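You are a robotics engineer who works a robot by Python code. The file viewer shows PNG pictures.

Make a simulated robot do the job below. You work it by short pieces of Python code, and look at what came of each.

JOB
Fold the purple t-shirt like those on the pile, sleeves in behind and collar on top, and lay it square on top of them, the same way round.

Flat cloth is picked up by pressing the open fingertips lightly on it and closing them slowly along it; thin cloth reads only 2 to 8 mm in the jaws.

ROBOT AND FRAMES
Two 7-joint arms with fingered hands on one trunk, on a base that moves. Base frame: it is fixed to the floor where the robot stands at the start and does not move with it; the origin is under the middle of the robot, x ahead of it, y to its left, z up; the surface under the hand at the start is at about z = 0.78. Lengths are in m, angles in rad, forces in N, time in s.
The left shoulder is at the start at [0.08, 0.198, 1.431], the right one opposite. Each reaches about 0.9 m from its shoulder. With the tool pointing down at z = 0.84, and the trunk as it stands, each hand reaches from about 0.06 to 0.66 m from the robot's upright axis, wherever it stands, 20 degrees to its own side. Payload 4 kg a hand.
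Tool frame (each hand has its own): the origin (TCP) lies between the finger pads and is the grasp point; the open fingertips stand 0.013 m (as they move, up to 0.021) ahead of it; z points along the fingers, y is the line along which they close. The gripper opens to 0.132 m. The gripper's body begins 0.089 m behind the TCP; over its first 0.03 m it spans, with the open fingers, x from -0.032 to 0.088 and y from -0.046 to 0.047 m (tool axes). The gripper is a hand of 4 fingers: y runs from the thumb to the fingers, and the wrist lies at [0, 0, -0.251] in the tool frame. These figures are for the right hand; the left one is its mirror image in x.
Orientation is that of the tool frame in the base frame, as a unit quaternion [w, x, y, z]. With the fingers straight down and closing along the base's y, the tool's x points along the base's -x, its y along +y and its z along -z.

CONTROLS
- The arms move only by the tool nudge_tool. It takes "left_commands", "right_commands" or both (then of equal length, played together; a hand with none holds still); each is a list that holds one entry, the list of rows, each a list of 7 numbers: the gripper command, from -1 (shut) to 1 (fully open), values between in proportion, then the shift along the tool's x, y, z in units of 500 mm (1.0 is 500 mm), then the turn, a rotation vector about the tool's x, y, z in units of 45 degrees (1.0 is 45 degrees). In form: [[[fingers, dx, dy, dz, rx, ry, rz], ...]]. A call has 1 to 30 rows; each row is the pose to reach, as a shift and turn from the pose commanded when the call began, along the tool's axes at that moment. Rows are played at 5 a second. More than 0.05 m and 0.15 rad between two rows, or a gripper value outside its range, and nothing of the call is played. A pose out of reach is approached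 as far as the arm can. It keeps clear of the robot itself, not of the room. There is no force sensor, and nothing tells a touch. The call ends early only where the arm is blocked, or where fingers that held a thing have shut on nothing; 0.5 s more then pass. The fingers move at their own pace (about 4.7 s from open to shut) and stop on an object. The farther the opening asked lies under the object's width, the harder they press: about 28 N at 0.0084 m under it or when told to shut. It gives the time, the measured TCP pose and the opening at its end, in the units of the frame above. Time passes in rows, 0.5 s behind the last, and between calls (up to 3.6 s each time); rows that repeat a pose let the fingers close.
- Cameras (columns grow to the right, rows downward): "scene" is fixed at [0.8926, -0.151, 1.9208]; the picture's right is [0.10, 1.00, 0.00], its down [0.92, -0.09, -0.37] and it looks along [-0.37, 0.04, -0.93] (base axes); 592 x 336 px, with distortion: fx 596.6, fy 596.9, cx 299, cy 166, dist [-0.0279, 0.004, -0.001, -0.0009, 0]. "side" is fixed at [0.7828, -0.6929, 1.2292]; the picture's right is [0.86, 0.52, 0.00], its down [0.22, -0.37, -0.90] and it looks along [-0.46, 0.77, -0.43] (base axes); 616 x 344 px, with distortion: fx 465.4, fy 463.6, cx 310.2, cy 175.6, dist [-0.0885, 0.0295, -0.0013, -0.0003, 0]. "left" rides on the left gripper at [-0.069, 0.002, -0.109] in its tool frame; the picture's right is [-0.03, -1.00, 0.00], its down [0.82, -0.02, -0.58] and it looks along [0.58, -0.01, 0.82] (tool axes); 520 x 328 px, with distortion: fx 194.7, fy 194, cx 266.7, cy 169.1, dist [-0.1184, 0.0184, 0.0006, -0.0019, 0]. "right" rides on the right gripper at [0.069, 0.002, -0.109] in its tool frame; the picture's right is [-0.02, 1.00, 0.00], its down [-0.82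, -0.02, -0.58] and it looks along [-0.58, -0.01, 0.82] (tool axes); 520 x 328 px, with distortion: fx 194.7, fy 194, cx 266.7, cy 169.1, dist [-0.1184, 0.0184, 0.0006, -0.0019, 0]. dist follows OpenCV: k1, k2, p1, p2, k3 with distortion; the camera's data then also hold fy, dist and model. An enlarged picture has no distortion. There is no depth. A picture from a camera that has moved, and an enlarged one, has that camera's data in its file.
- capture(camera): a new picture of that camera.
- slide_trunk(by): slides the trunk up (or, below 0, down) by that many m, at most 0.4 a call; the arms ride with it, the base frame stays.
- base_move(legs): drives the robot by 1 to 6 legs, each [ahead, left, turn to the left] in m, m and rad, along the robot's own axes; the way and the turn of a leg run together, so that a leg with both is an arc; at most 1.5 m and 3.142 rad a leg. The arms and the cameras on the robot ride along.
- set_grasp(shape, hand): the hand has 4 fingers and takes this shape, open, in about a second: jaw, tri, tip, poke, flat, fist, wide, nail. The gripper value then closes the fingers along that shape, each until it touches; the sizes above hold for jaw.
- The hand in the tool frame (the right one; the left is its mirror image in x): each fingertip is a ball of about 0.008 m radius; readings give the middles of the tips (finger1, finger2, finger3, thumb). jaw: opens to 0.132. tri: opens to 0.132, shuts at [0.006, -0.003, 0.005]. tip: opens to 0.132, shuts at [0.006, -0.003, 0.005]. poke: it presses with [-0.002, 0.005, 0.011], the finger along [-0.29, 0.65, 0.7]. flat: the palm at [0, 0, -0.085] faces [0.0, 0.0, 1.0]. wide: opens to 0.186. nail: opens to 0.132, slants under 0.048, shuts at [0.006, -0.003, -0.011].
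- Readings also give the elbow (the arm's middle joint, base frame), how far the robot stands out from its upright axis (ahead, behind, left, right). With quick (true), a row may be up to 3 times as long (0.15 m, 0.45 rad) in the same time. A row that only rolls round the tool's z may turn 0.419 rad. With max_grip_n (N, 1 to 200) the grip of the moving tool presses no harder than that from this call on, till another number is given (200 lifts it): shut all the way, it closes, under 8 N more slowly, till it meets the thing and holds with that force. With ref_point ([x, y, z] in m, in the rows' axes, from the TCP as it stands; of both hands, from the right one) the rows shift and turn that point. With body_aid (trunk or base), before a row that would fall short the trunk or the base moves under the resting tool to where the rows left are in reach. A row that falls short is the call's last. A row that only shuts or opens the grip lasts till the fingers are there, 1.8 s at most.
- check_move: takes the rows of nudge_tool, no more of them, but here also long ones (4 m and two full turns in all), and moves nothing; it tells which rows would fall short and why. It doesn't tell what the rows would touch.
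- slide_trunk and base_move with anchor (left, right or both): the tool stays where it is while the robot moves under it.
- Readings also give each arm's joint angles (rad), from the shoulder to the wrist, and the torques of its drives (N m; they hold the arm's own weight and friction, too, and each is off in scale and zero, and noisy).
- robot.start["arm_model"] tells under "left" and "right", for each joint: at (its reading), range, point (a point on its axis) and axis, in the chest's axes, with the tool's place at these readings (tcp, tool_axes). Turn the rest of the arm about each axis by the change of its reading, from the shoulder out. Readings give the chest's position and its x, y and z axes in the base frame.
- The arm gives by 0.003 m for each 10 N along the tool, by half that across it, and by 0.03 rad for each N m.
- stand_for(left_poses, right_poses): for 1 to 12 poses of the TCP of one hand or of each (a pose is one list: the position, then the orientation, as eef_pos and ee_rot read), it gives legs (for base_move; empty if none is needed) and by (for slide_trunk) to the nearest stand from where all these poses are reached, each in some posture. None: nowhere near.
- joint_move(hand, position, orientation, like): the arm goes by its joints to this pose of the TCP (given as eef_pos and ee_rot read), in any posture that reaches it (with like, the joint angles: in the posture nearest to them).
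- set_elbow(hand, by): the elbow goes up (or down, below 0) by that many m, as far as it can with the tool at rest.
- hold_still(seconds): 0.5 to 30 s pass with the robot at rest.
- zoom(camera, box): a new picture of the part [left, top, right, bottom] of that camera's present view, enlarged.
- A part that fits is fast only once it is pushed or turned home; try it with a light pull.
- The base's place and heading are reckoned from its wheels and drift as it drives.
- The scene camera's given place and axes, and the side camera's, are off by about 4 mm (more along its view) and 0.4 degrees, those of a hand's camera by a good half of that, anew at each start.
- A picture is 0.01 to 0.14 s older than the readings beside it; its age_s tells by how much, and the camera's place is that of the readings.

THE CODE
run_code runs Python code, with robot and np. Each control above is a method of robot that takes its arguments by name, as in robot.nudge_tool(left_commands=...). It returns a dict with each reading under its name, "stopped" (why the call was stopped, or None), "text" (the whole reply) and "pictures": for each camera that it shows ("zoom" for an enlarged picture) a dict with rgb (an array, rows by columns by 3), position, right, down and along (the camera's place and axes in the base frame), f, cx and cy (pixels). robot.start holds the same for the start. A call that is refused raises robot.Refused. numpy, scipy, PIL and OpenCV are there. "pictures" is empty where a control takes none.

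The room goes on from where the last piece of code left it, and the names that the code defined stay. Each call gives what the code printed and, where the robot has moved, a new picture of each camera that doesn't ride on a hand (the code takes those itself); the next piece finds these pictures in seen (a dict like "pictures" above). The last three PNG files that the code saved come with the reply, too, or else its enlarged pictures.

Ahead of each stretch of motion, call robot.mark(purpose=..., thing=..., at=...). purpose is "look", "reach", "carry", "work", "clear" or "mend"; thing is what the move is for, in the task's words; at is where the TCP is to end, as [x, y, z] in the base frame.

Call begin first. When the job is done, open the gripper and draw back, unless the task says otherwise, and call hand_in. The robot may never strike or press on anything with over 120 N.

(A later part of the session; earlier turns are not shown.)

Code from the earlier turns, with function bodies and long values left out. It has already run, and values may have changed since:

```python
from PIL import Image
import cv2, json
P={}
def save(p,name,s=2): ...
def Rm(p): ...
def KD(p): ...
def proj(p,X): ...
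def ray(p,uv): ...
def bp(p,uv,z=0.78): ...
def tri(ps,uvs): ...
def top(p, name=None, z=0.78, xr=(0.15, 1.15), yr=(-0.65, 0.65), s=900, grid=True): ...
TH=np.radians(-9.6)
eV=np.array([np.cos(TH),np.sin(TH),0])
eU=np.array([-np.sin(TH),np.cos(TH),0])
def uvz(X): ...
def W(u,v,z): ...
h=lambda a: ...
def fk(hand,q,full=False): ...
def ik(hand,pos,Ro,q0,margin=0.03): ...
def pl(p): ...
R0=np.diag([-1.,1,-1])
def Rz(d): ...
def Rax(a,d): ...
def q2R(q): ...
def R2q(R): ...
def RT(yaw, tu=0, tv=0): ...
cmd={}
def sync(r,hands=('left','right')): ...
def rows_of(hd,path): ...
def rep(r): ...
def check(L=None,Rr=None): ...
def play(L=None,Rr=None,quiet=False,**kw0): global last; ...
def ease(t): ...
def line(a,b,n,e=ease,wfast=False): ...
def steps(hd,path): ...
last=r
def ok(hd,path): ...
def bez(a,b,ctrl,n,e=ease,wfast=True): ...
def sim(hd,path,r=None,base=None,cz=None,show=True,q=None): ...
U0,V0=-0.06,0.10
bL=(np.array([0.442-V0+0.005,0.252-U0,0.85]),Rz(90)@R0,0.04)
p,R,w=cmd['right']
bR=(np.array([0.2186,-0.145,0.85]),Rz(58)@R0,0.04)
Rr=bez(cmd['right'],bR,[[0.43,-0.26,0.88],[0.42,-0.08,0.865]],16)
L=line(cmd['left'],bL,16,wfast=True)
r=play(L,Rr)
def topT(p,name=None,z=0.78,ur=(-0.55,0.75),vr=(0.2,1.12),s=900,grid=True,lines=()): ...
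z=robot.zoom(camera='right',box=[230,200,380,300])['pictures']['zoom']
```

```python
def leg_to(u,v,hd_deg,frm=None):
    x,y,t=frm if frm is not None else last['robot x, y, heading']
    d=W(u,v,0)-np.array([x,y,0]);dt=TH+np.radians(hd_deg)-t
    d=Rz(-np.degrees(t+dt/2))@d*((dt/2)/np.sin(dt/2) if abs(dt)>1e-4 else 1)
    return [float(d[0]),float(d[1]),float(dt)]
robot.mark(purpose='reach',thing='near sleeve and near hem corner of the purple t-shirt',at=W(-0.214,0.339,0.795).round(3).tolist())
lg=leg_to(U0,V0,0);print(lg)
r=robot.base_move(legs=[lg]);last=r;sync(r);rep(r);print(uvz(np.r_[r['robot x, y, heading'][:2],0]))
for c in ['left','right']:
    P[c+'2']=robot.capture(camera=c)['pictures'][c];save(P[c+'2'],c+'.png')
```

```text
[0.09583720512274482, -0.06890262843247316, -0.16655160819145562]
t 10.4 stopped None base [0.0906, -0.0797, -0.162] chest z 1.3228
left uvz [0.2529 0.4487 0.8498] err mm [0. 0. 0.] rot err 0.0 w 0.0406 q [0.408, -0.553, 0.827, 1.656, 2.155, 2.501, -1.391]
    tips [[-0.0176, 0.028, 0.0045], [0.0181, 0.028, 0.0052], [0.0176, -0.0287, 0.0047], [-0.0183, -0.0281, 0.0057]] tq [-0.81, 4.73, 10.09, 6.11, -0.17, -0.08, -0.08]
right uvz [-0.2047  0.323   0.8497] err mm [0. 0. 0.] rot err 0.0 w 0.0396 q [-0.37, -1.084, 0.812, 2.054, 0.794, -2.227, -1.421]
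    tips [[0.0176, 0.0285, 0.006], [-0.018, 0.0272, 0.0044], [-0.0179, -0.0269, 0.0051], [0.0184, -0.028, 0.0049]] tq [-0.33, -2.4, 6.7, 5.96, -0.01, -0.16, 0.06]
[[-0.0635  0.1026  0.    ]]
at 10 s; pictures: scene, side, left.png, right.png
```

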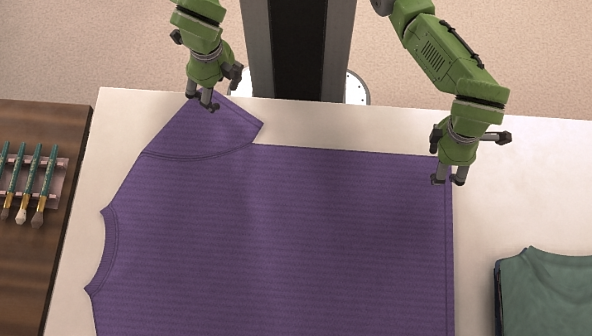

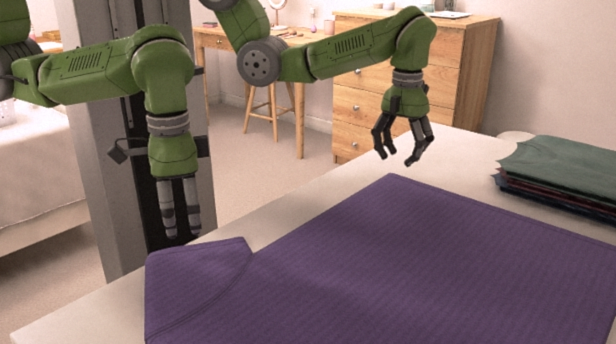

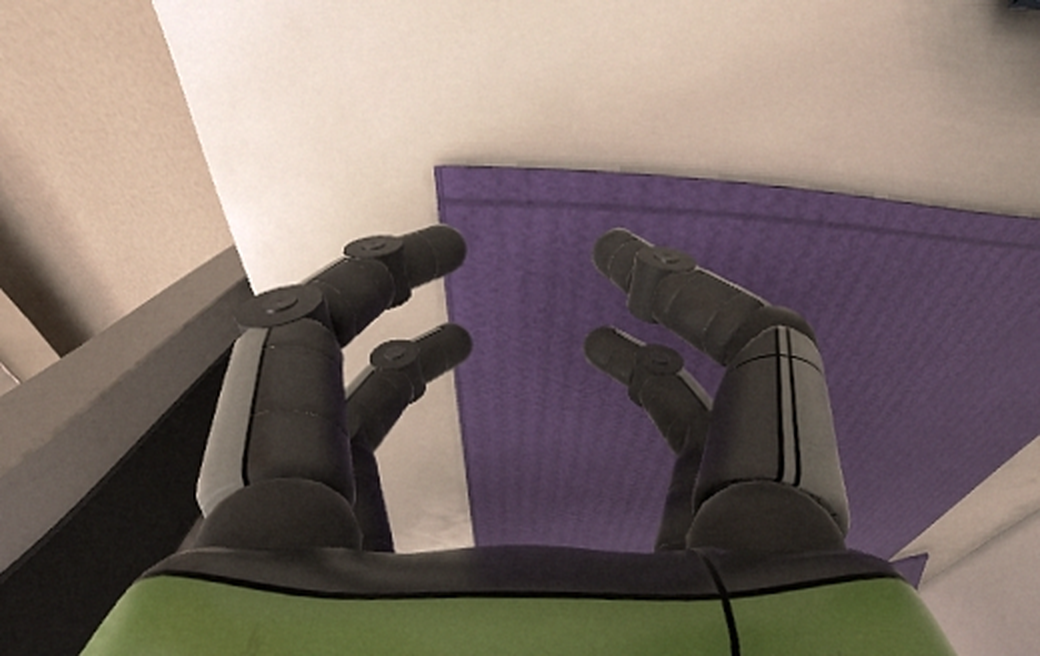

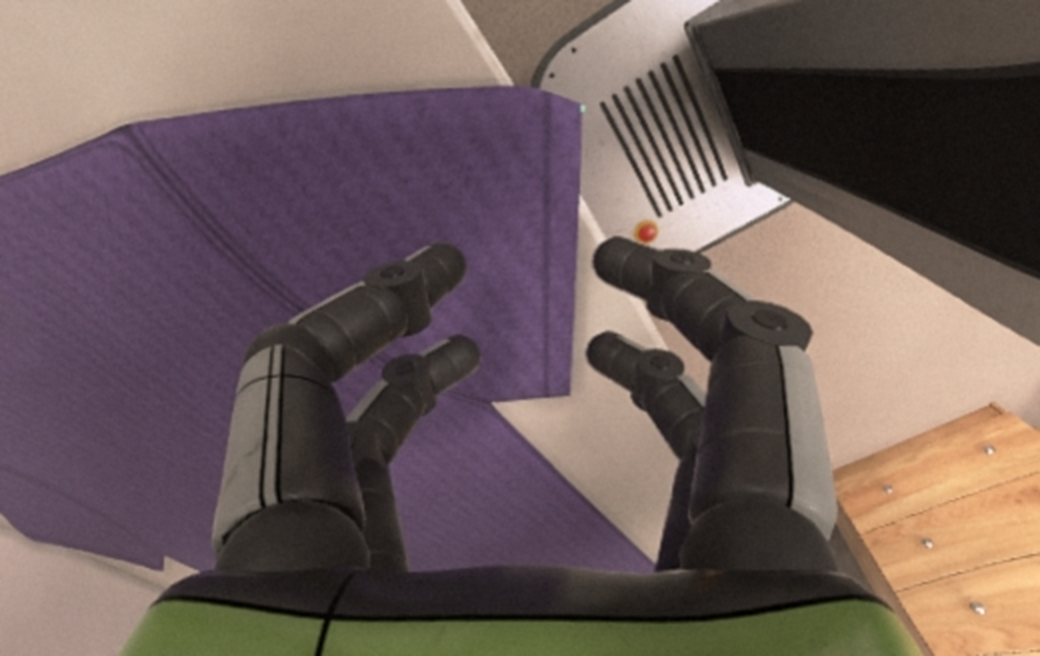

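```python
print('hem corner',uvz(bp(P['left2'],[h([434,166]),h([470,520]),h([1030,218])],0.781)))
X,e=tri([P['left'],P['left2']],[h([367,222]),h([434,166])]);print(uvz(X),e)
X,e=tri([P['left'],P['left1'],P['left2']],[h([367,222]),h([832,411]),h([434,166])]);print(uvz(X),e)
print('cuff',uvz(bp(P['right2'],[h([580,195]),h([570,395]),h([493,402]),h([130,125]),h([582,103]),h([540,87])],0.781)))
X,e=tri([P['right'],P['right2']],[h([702,159]),h([570,395])]);print(uvz(X),e)
X,e=tri([P['right'],P['right2']],[h([660,213]),h([493,402])]);print(uvz(X),e)
X,e=tri([P['right'],P['right2']],[h([376,221]),h([130,125])]);print(uvz(X),e)
z=robot.zoom(camera='left',box=[180,60,300,130])['pictures']['zoom'];save(z,'z.png')
z=robot.zoom(camera='side',box=[130,215,270,295])['pictures']['zoom'];save(z,'z2.png')
```

```text
hem corner [[ 2.871e-01  4.040e-01  7.810e-01]
 [-4.000e-04  4.021e-01  7.810e-01]
 [ 2.867e-01  7.189e-01  7.810e-01]]
[[0.2879 0.4065 0.781 ]] [array([0.3, 1.5]), array([ 2.7, -0.9])]
[[0.3001 0.4311 0.829 ]] [array([-21.1,  -5.1]), array([-32.8,  14.7]), array([24.1, -5.6])]
cuff [[-0.2115  0.2925  0.781 ]
 [-0.1066  0.3585  0.781 ]
 [-0.1282  0.4028  0.781 ]
 [-0.3563  0.4416  0.781 ]
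 [-0.244   0.2727  0.781 ]
 [-0.2582  0.2839  0.781 ]]
[[-0.11    0.3571  0.7847]] [array([ 0.1, -0.1]), array([-0.2, -0. ])]
[[-0.1273  0.4042  0.7793]] [array([ 0.2, -0.2]), array([-0.3, -0.1])]
[[-0.357   0.444   0.7784]] [array([-0.4, -0.1]), array([0.6, 0.6])]
at 10 s; pictures: z.png, z2.png
```

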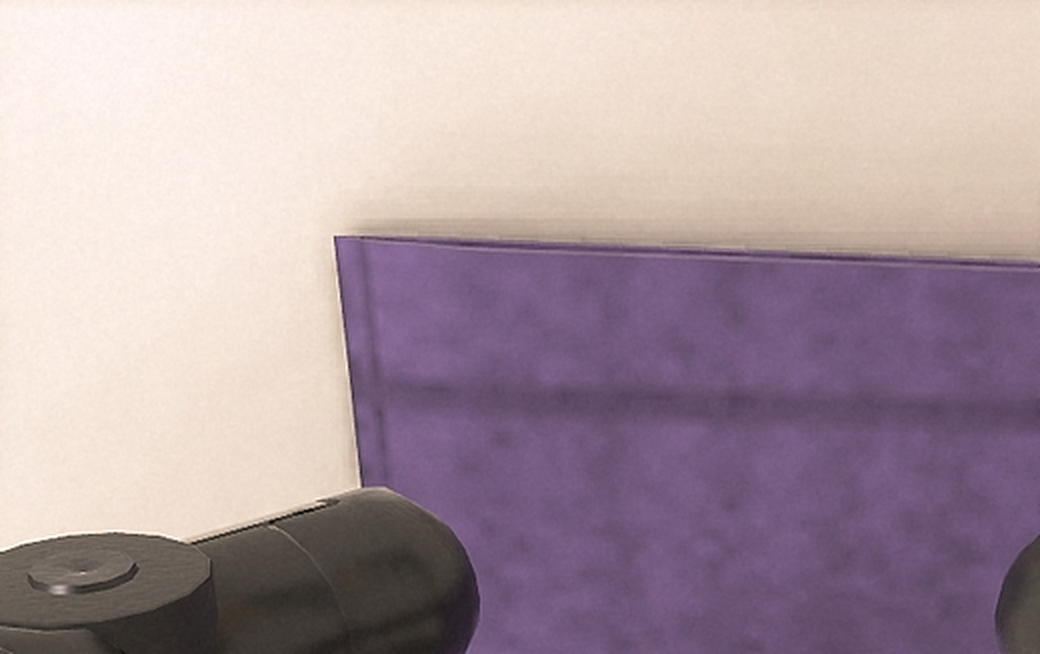

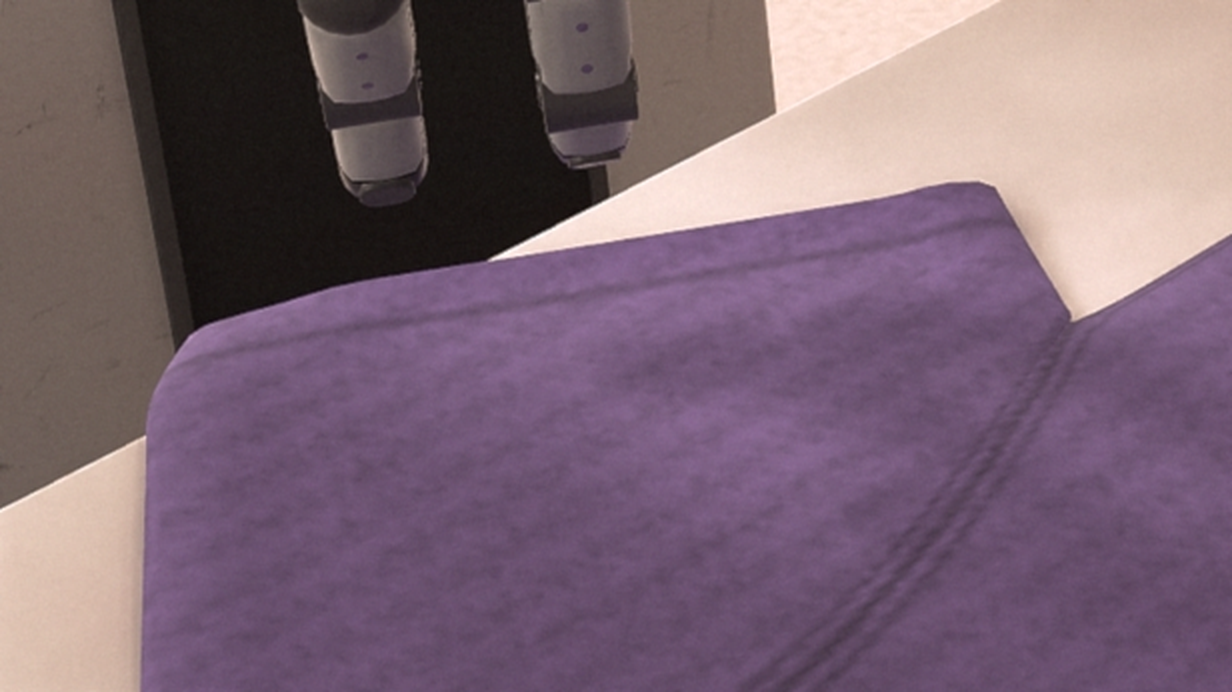

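```python
gR=(W(-0.210,0.336,0.794),RT(58),0.04);gL=(W(0.258,0.439,0.794),RT(90),0.04)
eo=lambda t:1-(1-t)**2*(1+0.6*t)
L=line(cmd['left'],gL,7,e=eo);Rr=line(cmd['right'],gR,7,e=eo)
r=play(L,Rr)
def hp(tag=None):
    for c in ['left','right']:
        P[c+'_now']=robot.capture(camera=c)['pictures'][c];save(P[c+'_now'],c+'.png')
        if tag: P[c+tag]=P[c+'_now']
def hz(box=[170,70,370,200]):
    ims=[robot.zoom(camera=c,box=box)['pictures']['zoom']['rgb'] for c in ['left','right']]
    im=Image.fromarray(np.hstack(ims).astype(np.uint8));im.resize((int(im.width*1.3),int(im.height*1.3)),Image.LANCZOS).save('hz.png')
hz()
```

```text
t 12.3 stopped None base [0.0904, -0.0795, -0.162] chest z 1.3195
left uvz [0.2588 0.4377 0.7957] err mm [-1.2  1.   1.7] rot err 0.1 w 0.0403 q [0.438, -0.518, 0.672, 1.644, 2.33, 2.258, -1.257]
    tips [[-0.0177, 0.0271, 0.0052], [0.0181, 0.028, 0.0052], [0.0176, -0.0287, 0.0047], [-0.0178, -0.0275, 0.0052]] tq [-0.42, 3.16, 8.5, 5.17, -0.39, -0.1, -0.09]
right uvz [-0.2089  0.3347  0.7962] err mm [-1.1  1.3  2.2] rot err 0.5 w 0.0403 q [-0.307, -0.965, 0.689, 1.946, 0.693, -2.054, -1.585]
    tips [[0.0183, 0.0283, 0.0047], [-0.0173, 0.0278, 0.0056], [-0.0179, -0.0269, 0.0051], [0.0184, -0.028, 0.0049]] tq [-0.08, -1.76, 5.58, 4.25, -0.13, -0.02, 0.03]
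at 12 s; pictures: scene, side, hz.png
```

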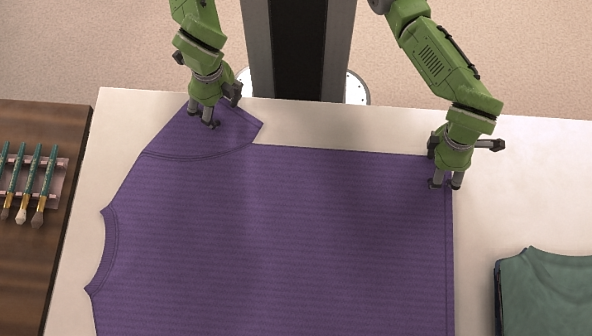

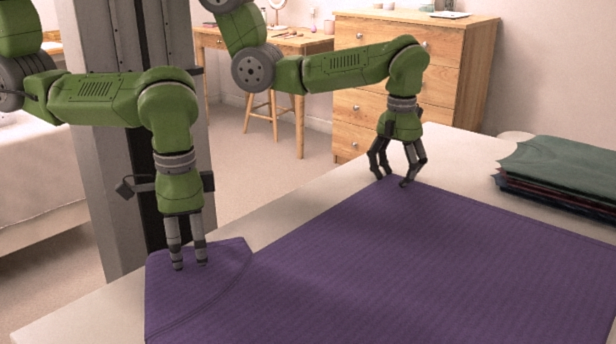

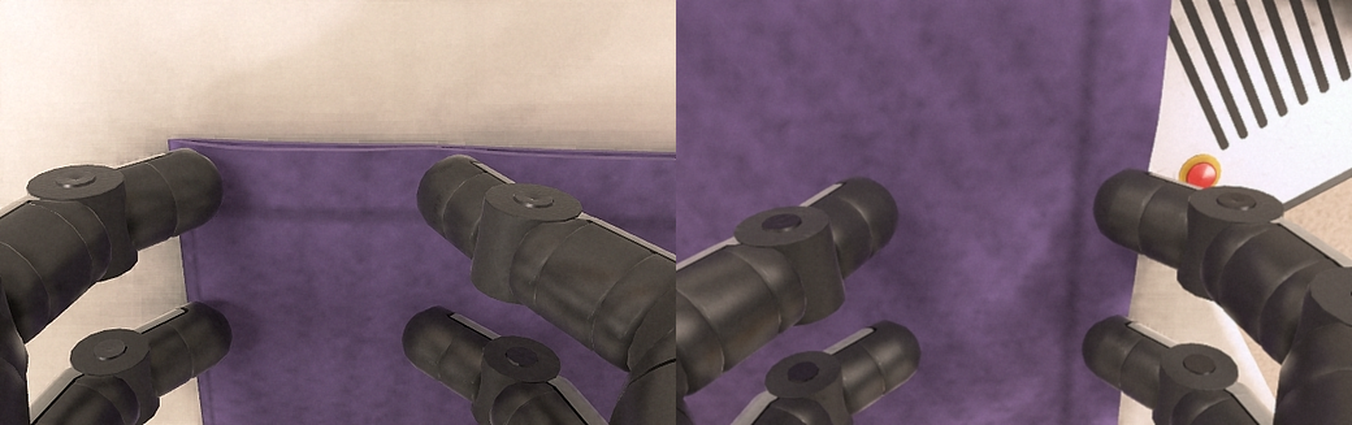

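```python
nR=-0.527*eU+0.85*eV
def closing(hd,shift,n=10,w1=0.0,hold=2):
    p,R,w=cmd[hd];out=[(p+np.array(shift)*i/n,R,w+(w1-w)*i/n) for i in range(1,n+1)]
    return out+[out[-1]]*hold
r=play(closing('left',0.018*eV,hold=1),closing('right',0.018*nR,hold=1))
hz()
z=robot.zoom(camera='side',box=[130,130,450,310])['pictures']['zoom'];save(z,'z2.png')
```

```text
t 14.8 stopped None base [0.0904, -0.0795, -0.162] chest z 1.3194
left uvz [0.2586 0.4557 0.795 ] err mm [-1.2  0.8  1. ] rot err 0.2 w 0.0099 q [0.412, -0.463, 0.668, 1.595, 2.323, 2.265, -1.234]
    tips [[-0.0182, 0.0058, 0.0018], [0.0187, 0.0084, 0.0036], [0.0177, -0.0066, 0.0031], [-0.0186, -0.0089, 0.0022]] tq [-1.07, 5.34, 9.04, 5.79, 0.1, -0.11, -0.02]
right uvz [-0.2181  0.3501  0.7952] err mm [-1.   1.6  1.2] rot err 0.4 w 0.0092 q [-0.229, -0.925, 0.696, 1.916, 0.705, -2.079, -1.651]
    tips [[0.0181, 0.0058, 0.002], [-0.0184, 0.0047, 0.002], [-0.0176, -0.0043, 0.0016], [0.0176, -0.0102, 0.003]] tq [-0.74, -1.22, 6.83, 5.65, -0.25, -0.2, 0.12]
at 15 s; pictures: scene, side, hz.png, z2.png
```

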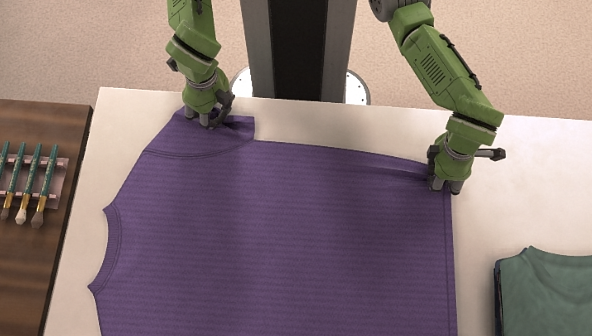

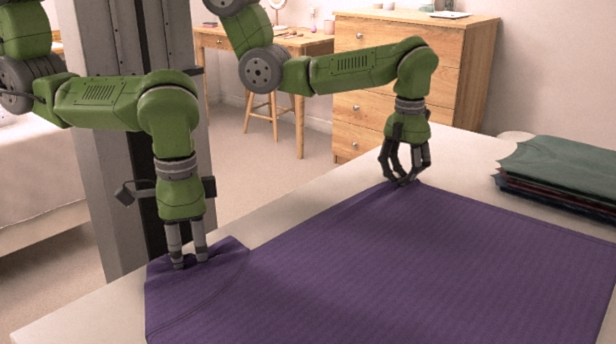

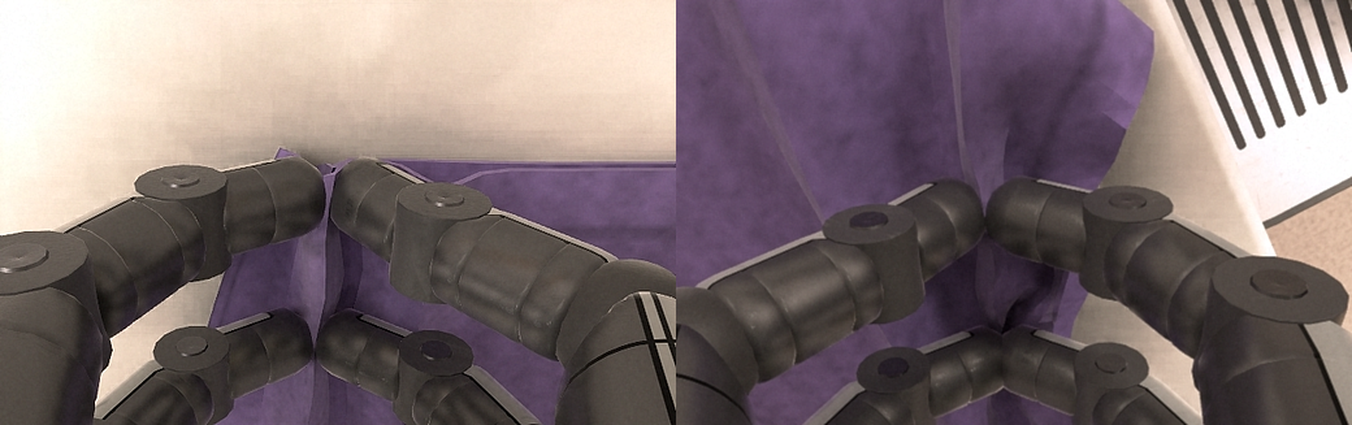

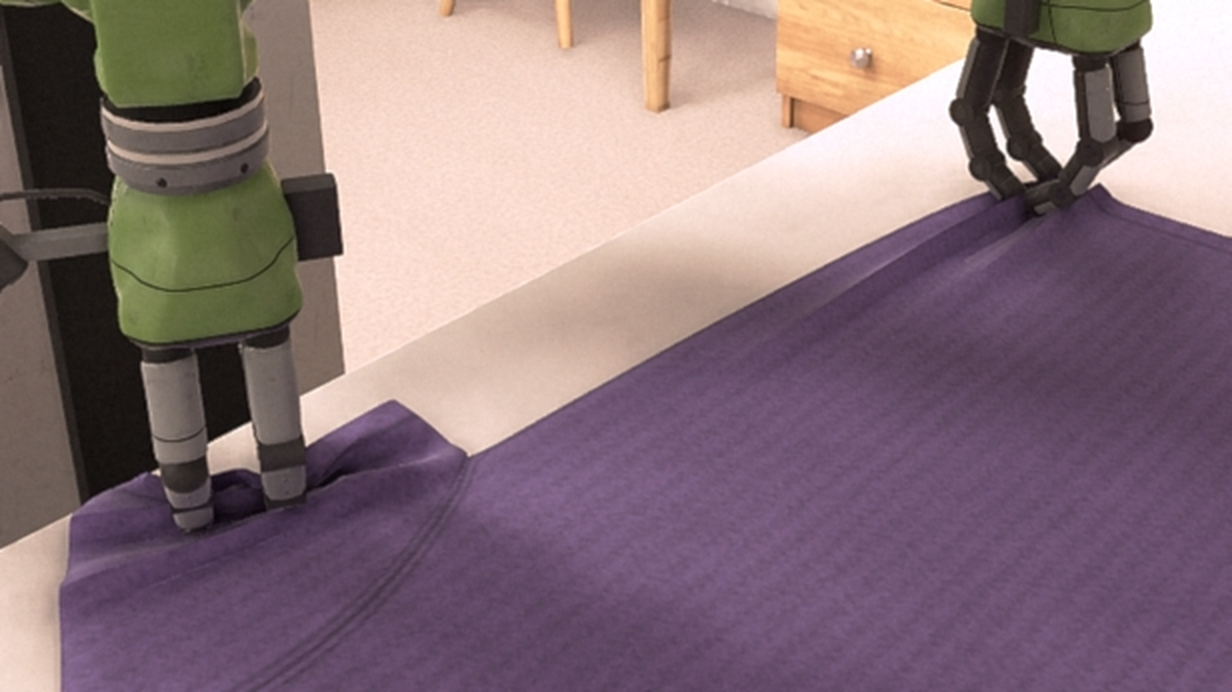

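```python
robot.mark(purpose='work',thing='fold the near side and sleeve of the purple t-shirt in',at=W(-0.222,0.66,0.805).round(3).tolist())
aL=cmd['left'];aR=cmd['right']
L=line(aL,(aL[0]+0.006*eV+[0,0,0.025],aL[1],0),3);Rr=line(aR,(aR[0]+0.010*eV+[0,0,0.045],aR[1],0),3)
r=play(L,Rr)
hz()
z=robot.zoom(camera='side',box=[130,130,450,310])['pictures']['zoom'];save(z,'z2.png')
```

```text
t 16.0 stopped None base [0.0904, -0.0795, -0.162] chest z 1.3172
left uvz [0.2589 0.4622 0.8189] err mm [-0.6  1.  -0.1] rot err 0.2 w 0.0099 q [0.405, -0.476, 0.75, 1.59, 2.246, 2.379, -1.306]
    tips [[-0.0182, 0.0058, 0.0018], [0.0187, 0.0084, 0.0036], [0.0177, -0.0066, 0.0031], [-0.0186, -0.0089, 0.0022]] tq [-0.32, 5.35, 10.3, 6.48, -0.15, -0.13, -0.1]
right uvz [-0.2179  0.3604  0.8393] err mm [-0.6  1.7  0.3] rot err 0.4 w 0.0092 q [-0.216, -0.97, 0.836, 1.951, 0.831, -2.285, -1.536]
    tips [[0.0181, 0.0058, 0.002], [-0.0184, 0.0047, 0.002], [-0.0176, -0.0043, 0.0016], [0.0176, -0.0102, 0.003]] tq [0.05, -0.49, 7.7, 6.04, -0.13, -0.09, 0.06]
at 17 s; pictures: scene, side, hz.png, z2.png
```

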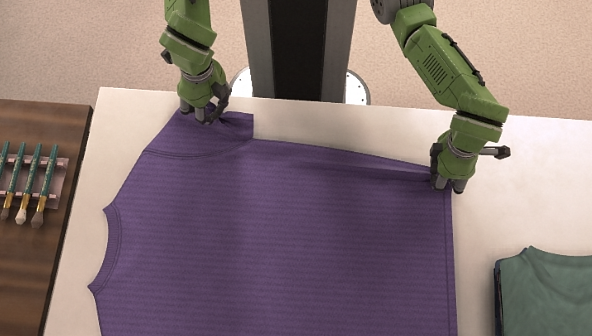

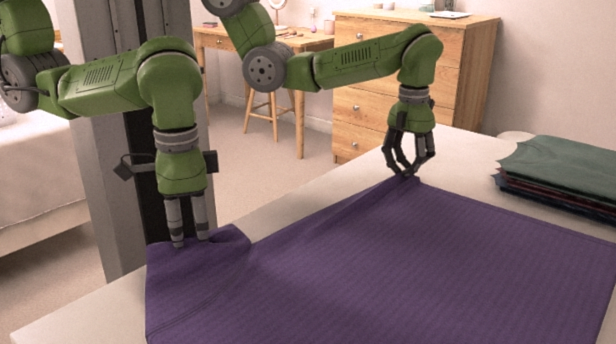

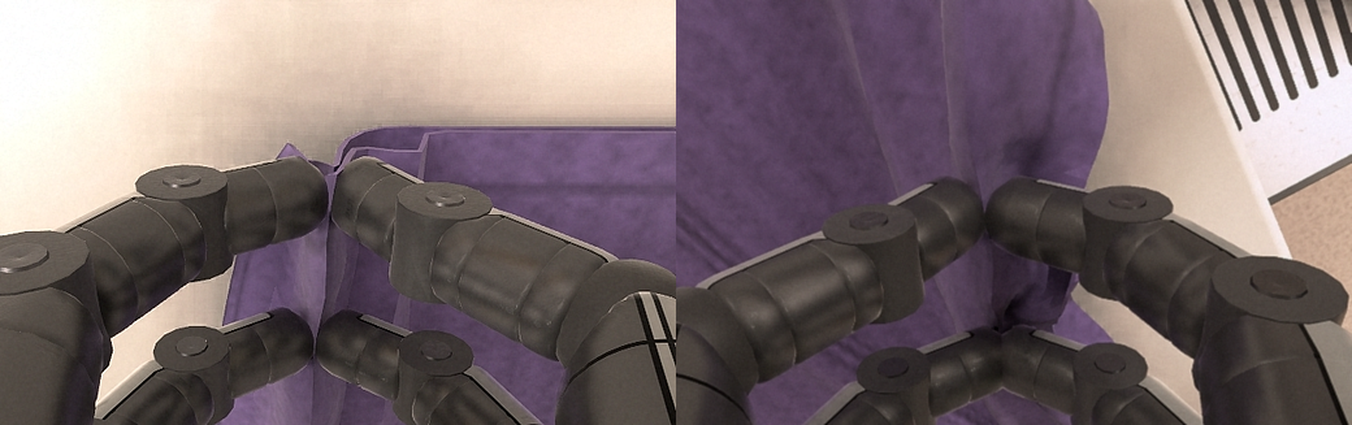

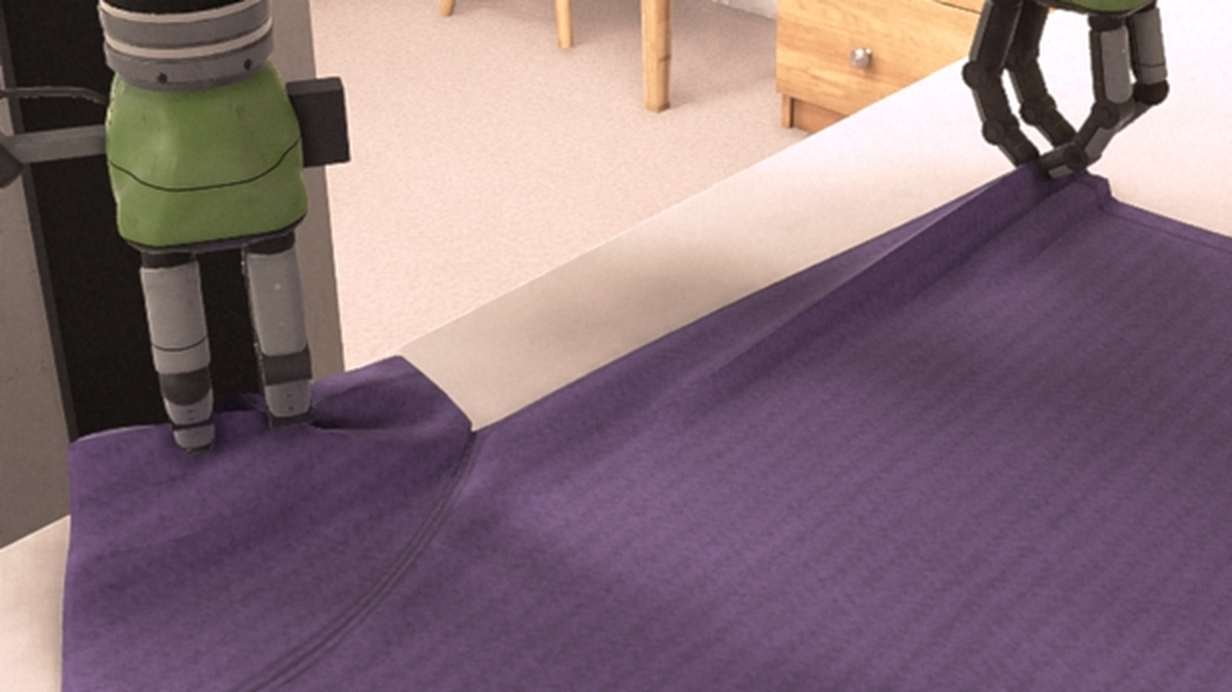

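```python
from scipy.interpolate import PchipInterpolator
def curve(keys,n,w=0.0,e=ease,ts=None):
    # keys: rows (u,v,z,yaw,tu,tv) evenly spaced in time
    K=np.array(keys,float);f=PchipInterpolator(np.linspace(0,1,len(K)) if ts is None else ts,K);out=[]
    for i in range(1,n+1):
        k=f(min(1,e(i/n)));out.append((W(*k[:3]),RT(*k[3:6]),w if len(k)<7 else float(k[6])))
    return out
def here(hd): return list(uvz(cmd[hd][0])[0])
kL=[here('left')+[90,0,0],[0.258,0.478,0.843,90,0,7],[0.258,0.503,0.855,90,0,14],[0.258,0.528,0.855,90,0,21],[0.258,0.548,0.848,90,0,27]]
kR=[here('right')+[58,0,0],[-0.220,0.395,0.895,68,0,0],[-0.221,0.46,0.93,82,0,3],[-0.222,0.535,0.932,96,0,9],[-0.222,0.60,0.905,108,0,17]]
L=curve(kL,14);Rr=curve(kR,14)
o=sim('right',Rr[1::2]);o=sim('left',L[1::2])
a,b=ok('right',Rr),ok('left',L);print(steps('left',L),steps('right',Rr),a,b)
if a.startswith('every') and b.startswith('every'):
    r=play(L,Rr);hz([120,40,420,230])
    z=robot.zoom(camera='side',box=[130,100,500,310])['pictures']['zoom'];save(z,'z2.png')
```

```text
[-0.19 -0.98  0.94  1.92  0.92 -2.42 -1.52] err 0.0000 j3 [-0.059 -0.223 -0.094] elbow z 1.054
[-0.17 -0.98  1.11  1.83  1.04 -2.57 -1.53] err 0.0000 j3 [-0.059 -0.22  -0.094] elbow z 1.062
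[-0.14 -0.92  1.36  1.57  1.2  -2.75 -1.57] err 0.0000 j3 [-0.055 -0.215 -0.101] elbow z 1.079
[-0.1  -0.72  1.49  1.2   1.28 -2.83 -1.71] err 0.0000 j3 [-0.033 -0.209 -0.126] elbow z 1.096
[-0.08 -0.43  1.51  0.81  1.29 -2.83 -1.89] err 0.0000 j3 [ 0.009 -0.203 -0.153] elbow z 1.118
[-0.07 -0.13  1.34  0.61  1.29 -2.83 -2.02] err 0.0000 j3 [ 0.057 -0.199 -0.166] elbow z 1.125
[-0.07  0.09  1.12  0.54  1.28 -2.82 -2.12] err 0.0000 j3 [ 0.094 -0.196 -0.167] elbow z 1.125
[ 0.38 -0.46  0.83  1.5   2.15  2.49 -1.36] err 0.0000 j3 [ 0.009  0.171 -0.151] elbow z 1.023
[ 0.35 -0.42  0.95  1.35  2.02  2.62 -1.45] err 0.0000 j3 [ 0.013  0.175 -0.153] elbow z 1.037
[ 0.31 -0.35  1.06  1.13  1.9   2.73 -1.52] err 0.0000 j3 [ 0.023  0.18  -0.158] elbow z 1.055
[ 0.28 -0.22  1.09  0.9   1.82  2.79 -1.55] err 0.0000 j3 [ 0.043  0.188 -0.164] elbow z 1.072
[ 0.26 -0.07  1.06  0.71  1.77  2.82 -1.56] err 0.0000 j3 [ 0.067  0.195 -0.167] elbow z 1.087
[ 0.25  0.06  0.98  0.59  1.75  2.83 -1.55] err 0.0000 j3 [ 0.088  0.201 -0.167] elbow z 1.096
[ 0.24  0.16  0.9   0.54  1.75  2.83 -1.54] err 0.0000 j3 [ 0.104  0.204 -0.166] elbow z 1.100
(np.float64(0.0103), 0.044) (np.float64(0.0275), 0.094) every row is in reach every row is in reach
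t 20.3 stopped None base [0.0904, -0.0795, -0.162] chest z 1.3189
left uvz [0.2594 0.5472 0.8485] err mm [-0.6  1.5  0.5] rot err 0.4 w 0.0096 q [0.248, 0.134, 0.913, 0.557, 1.74, 2.843, -1.562]
    tips [[-0.0187, 0.006, 0.0034], [0.0179, 0.0092, 0.0033], [0.0177, -0.0066, 0.0031], [-0.0186, -0.0089, 0.0022]] tq [-0.56, 14.1, 12.82, 5.82, -0.23, -0.22, -0.05]
right uvz [-0.2201  0.5994  0.9058] err mm [-0.3  2.   0.8] rot err 0.2 w 0.0092 q [-0.072, 0.056, 1.234, 0.424, 1.162, -2.69, -2.238]
    tips [[0.0181, 0.0058, 0.002], [-0.0184, 0.0047, 0.002], [-0.0176, -0.0043, 0.0016], [0.0189, -0.0101, 0.0029]] tq [-0.61, 12.97, 13.49, 5.77, -0.14, -0.17, 0.03]
at 21 s; pictures: scene, side, hz.png, z2.png
```

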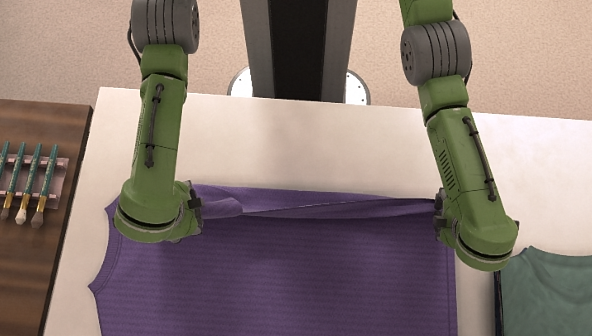

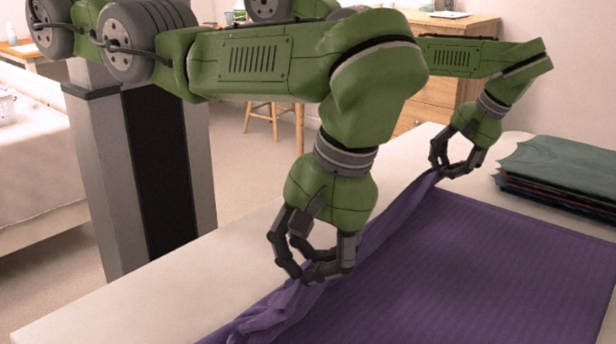

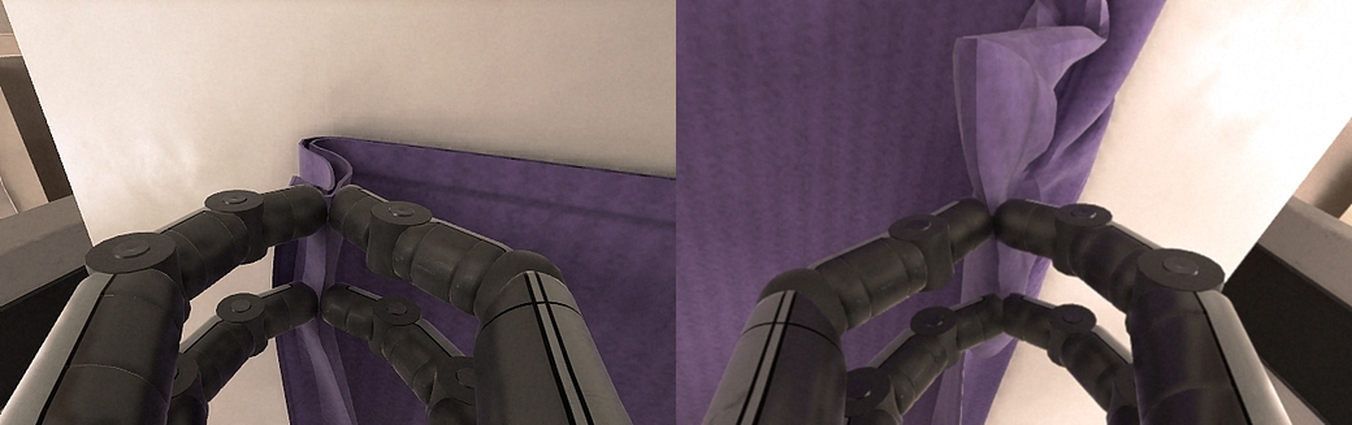

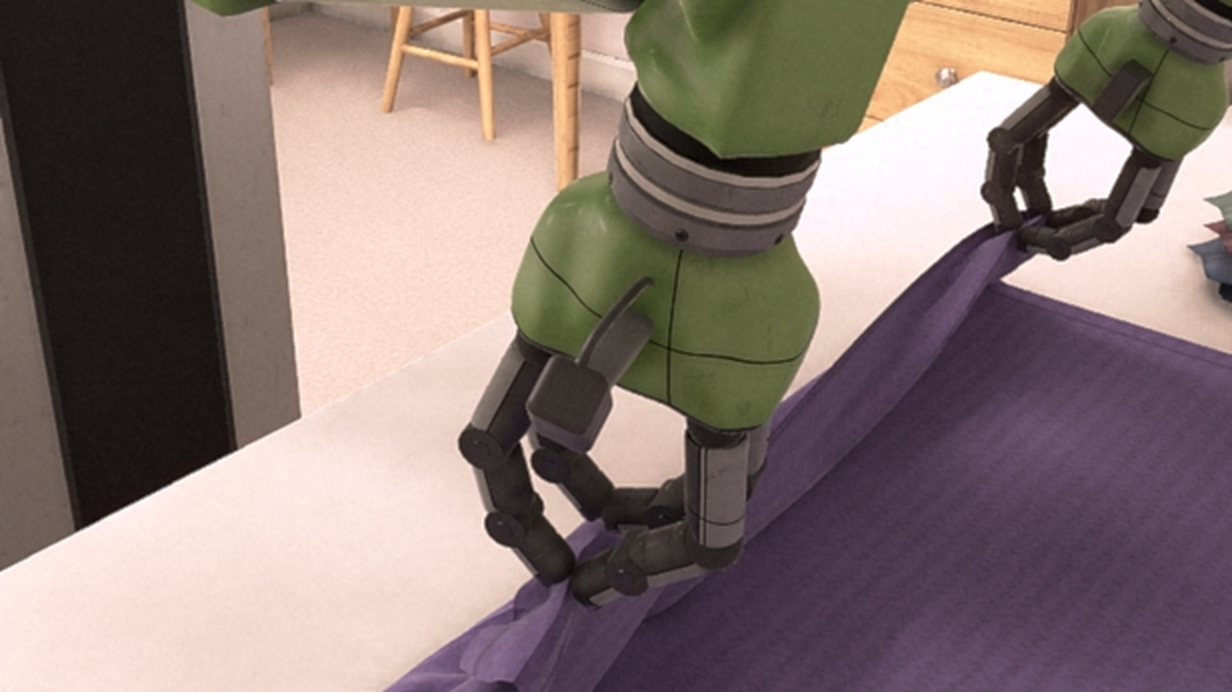

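```python
topT(seen['scene'],'t1.png',z=0.783,vr=(0.35,0.85),ur=(-0.5,0.45),s=1200)
z=robot.zoom(camera='scene',box=[170,160,470,260])['pictures']['zoom'];save(z,'z.png')
hp('3')
import os;os.remove('left.png')
print(uvz(bp(P['left3'],[h([515,215])],0.783)))
```

```text
[[0.2692 0.5039 0.783 ]]
at 21 s; pictures: t1.png, z.png, right.png
```

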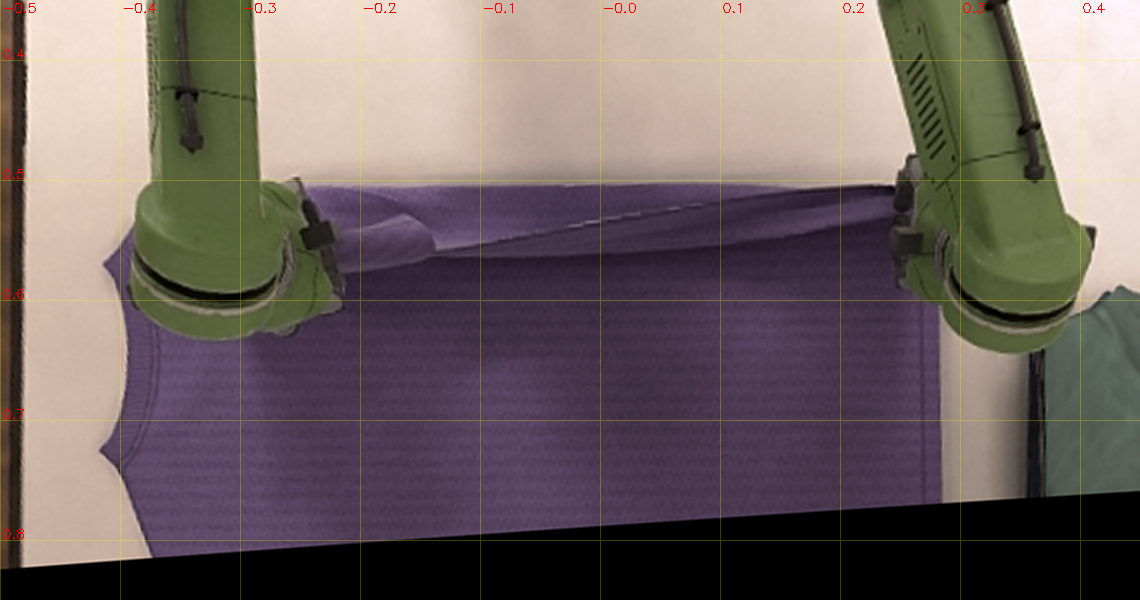

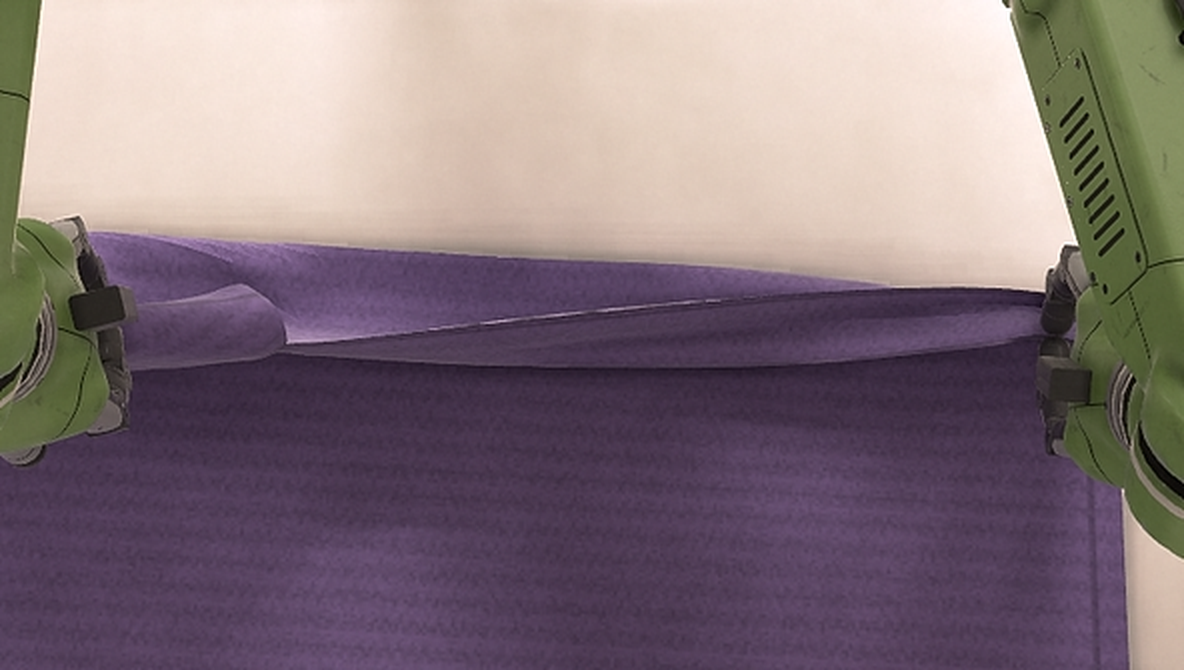

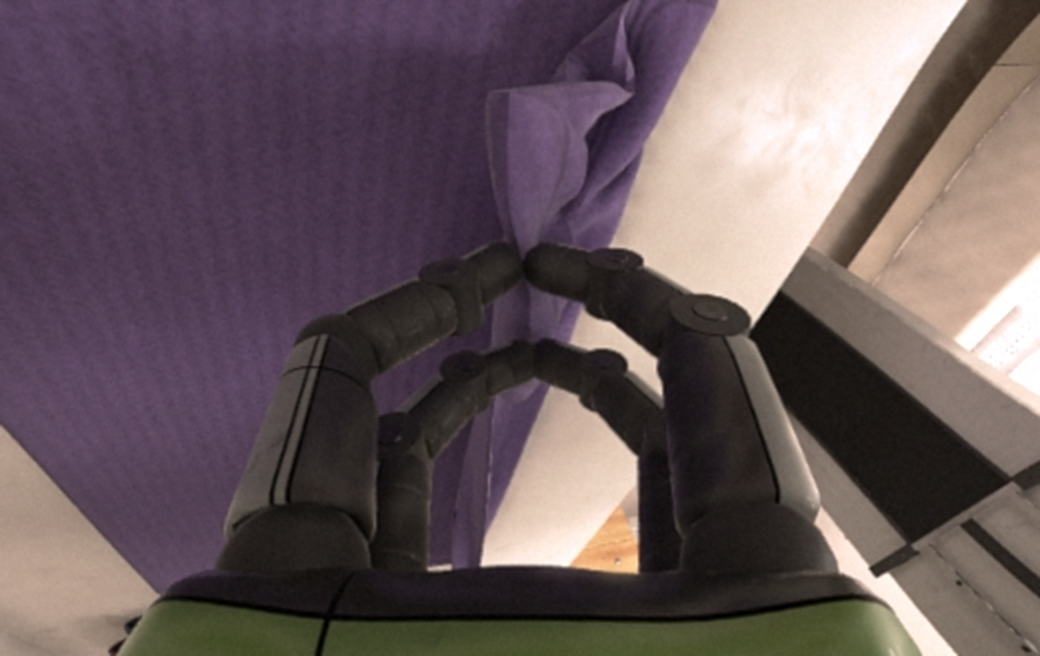

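```python
r=robot.base_move(legs=[[0.11,0,0]],anchor='both');last=r;rep(r);sync(r)
kL=[here('left')+[90,0,27],[0.258,0.570,0.836,90,0,35],[0.258,0.582,0.815,90,0,42]]
kR=[here('right')+[108,0,17],[-0.222,0.650,0.87,115,0,28],[-0.222,0.680,0.818,120,0,38]]
L=curve(kL,10);Rr=curve(kR,10)
o=sim('right',Rr[1::2]);o=sim('left',L[1::2])
a,b=ok('right',Rr),ok('left',L);print(steps('left',L),steps('right',Rr),a,b)
if not r['stopped'] and a.startswith('every') and b.startswith('every'):
    r=play(L,Rr);hz([120,40,420,230])
    z=robot.zoom(camera='side',box=[180,130,560,344])['pictures']['zoom'];save(z,'z2.png')
    topT(robot.capture(camera='scene')['pictures']['scene'],'t1.png',z=0.786,vr=(0.35,0.85),ur=(-0.5,0.45),s=1200)
```

```text
t 24.1 stopped None base [0.1994, -0.0957, -0.165] chest z 1.3189
left uvz [0.2596 0.5477 0.848 ] err mm [-0.1  1.6 -0. ] rot err 0.3 w 0.0096 q [0.316, -0.457, 1.368, 0.709, 1.681, 2.869, -1.665]
    tips [[-0.0187, 0.006, 0.0034], [0.0179, 0.0092, 0.0033], [0.0177, -0.0066, 0.0031], [-0.0186, -0.0089, 0.0022]] tq [-1.21, 8.76, 12.54, 5.73, -0.33, -0.14, 0.01]
right uvz [-0.2199  0.6001  0.9058] err mm [0.4 2.1 0.8] rot err 0.4 w 0.0092 q [-0.093, -0.593, 1.681, 0.642, 1.208, -2.731, -2.176]
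    tips [[0.0181, 0.0058, 0.002], [-0.0184, 0.0047, 0.002], [-0.0176, -0.0043, 0.0016], [0.0189, -0.0101, 0.0029]] tq [-0.48, 7.64, 13.34, 5.32, -0.03, -0.27, 0.06]
[-0.08 -0.39  1.58  0.5   1.25 -2.77 -2.19] err 0.0000 j3 [ 0.014 -0.202 -0.155] elbow z 1.134
[-0.07 -0.13  1.38  0.35  1.27 -2.8  -2.23] err 0.0000 j3 [ 0.056 -0.199 -0.166] elbow z 1.134
[-0.06  0.13  1.1   0.28  1.27 -2.79 -2.3 ] err 0.0000 j3 [ 0.099 -0.196 -0.166] elbow z 1.130
[-0.06  0.37  0.76  0.28  1.23 -2.74 -2.39] err 0.0000 j3 [ 0.139 -0.193 -0.156] elbow z 1.124
[-0.06  0.57  0.46  0.31  1.16 -2.66 -2.48] err 0.0000 j3 [ 0.168 -0.192 -0.141] elbow z 1.122
[ 0.29 -0.37  1.37  0.56  1.71  2.83 -1.61] err 0.0000 j3 [ 0.021  0.181 -0.157] elbow z 1.102
[ 0.28 -0.23  1.31  0.42  1.7   2.83 -1.59] err 0.0000 j3 [ 0.041  0.188 -0.163] elbow z 1.108
[ 0.26 -0.09  1.21  0.32  1.69  2.83 -1.57] err 0.0000 j3 [ 0.063  0.194 -0.167] elbow z 1.110
[ 0.25  0.03  1.08  0.27  1.69  2.83 -1.55] err 0.0000 j3 [ 0.083  0.199 -0.168] elbow z 1.109
[ 0.25  0.11  0.98  0.25  1.69  2.82 -1.54] err 0.0000 j3 [ 0.097  0.203 -0.167] elbow z 1.106
(np.float64(0.0059), 0.033) (np.float64(0.0144), 0.053) every row is in reach every row is in reach
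t 27.5 stopped None base [0.1993, -0.0956, -0.165] chest z 1.3185
left uvz [0.2578 0.5817 0.8151] err mm [-0.4 -0.1  0.1] rot err 0.2 w 0.0096 q [0.253, 0.087, 1.033, 0.211, 1.733, 2.779, -1.497]
    tips [[-0.0187, 0.006, 0.0034], [0.0179, 0.0092, 0.0033], [0.0177, -0.0066, 0.0031], [-0.0186, -0.0089, 0.0022]] tq [-0.9, 12.59, 12.85, 4.89, -0.41, -0.03, -0.07]
right uvz [-0.2225  0.6804  0.8185] err mm [ 0.3 -0.6  0.5] rot err 0.2 w 0.0092 q [-0.058, 0.538, 0.543, 0.244, 1.131, -2.63, -2.508]
    tips [[0.0172, 0.0057, 0.0026], [-0.0184, 0.0047, 0.002], [-0.0176, -0.0043, 0.0016], [0.0189, -0.0101, 0.0029]] tq [-0.28, 16.09, 12.89, 4.54, -0.01, -0.49, 0.11]
at 28 s; pictures: scene, side, hz.png, z2.png, t1.png
```

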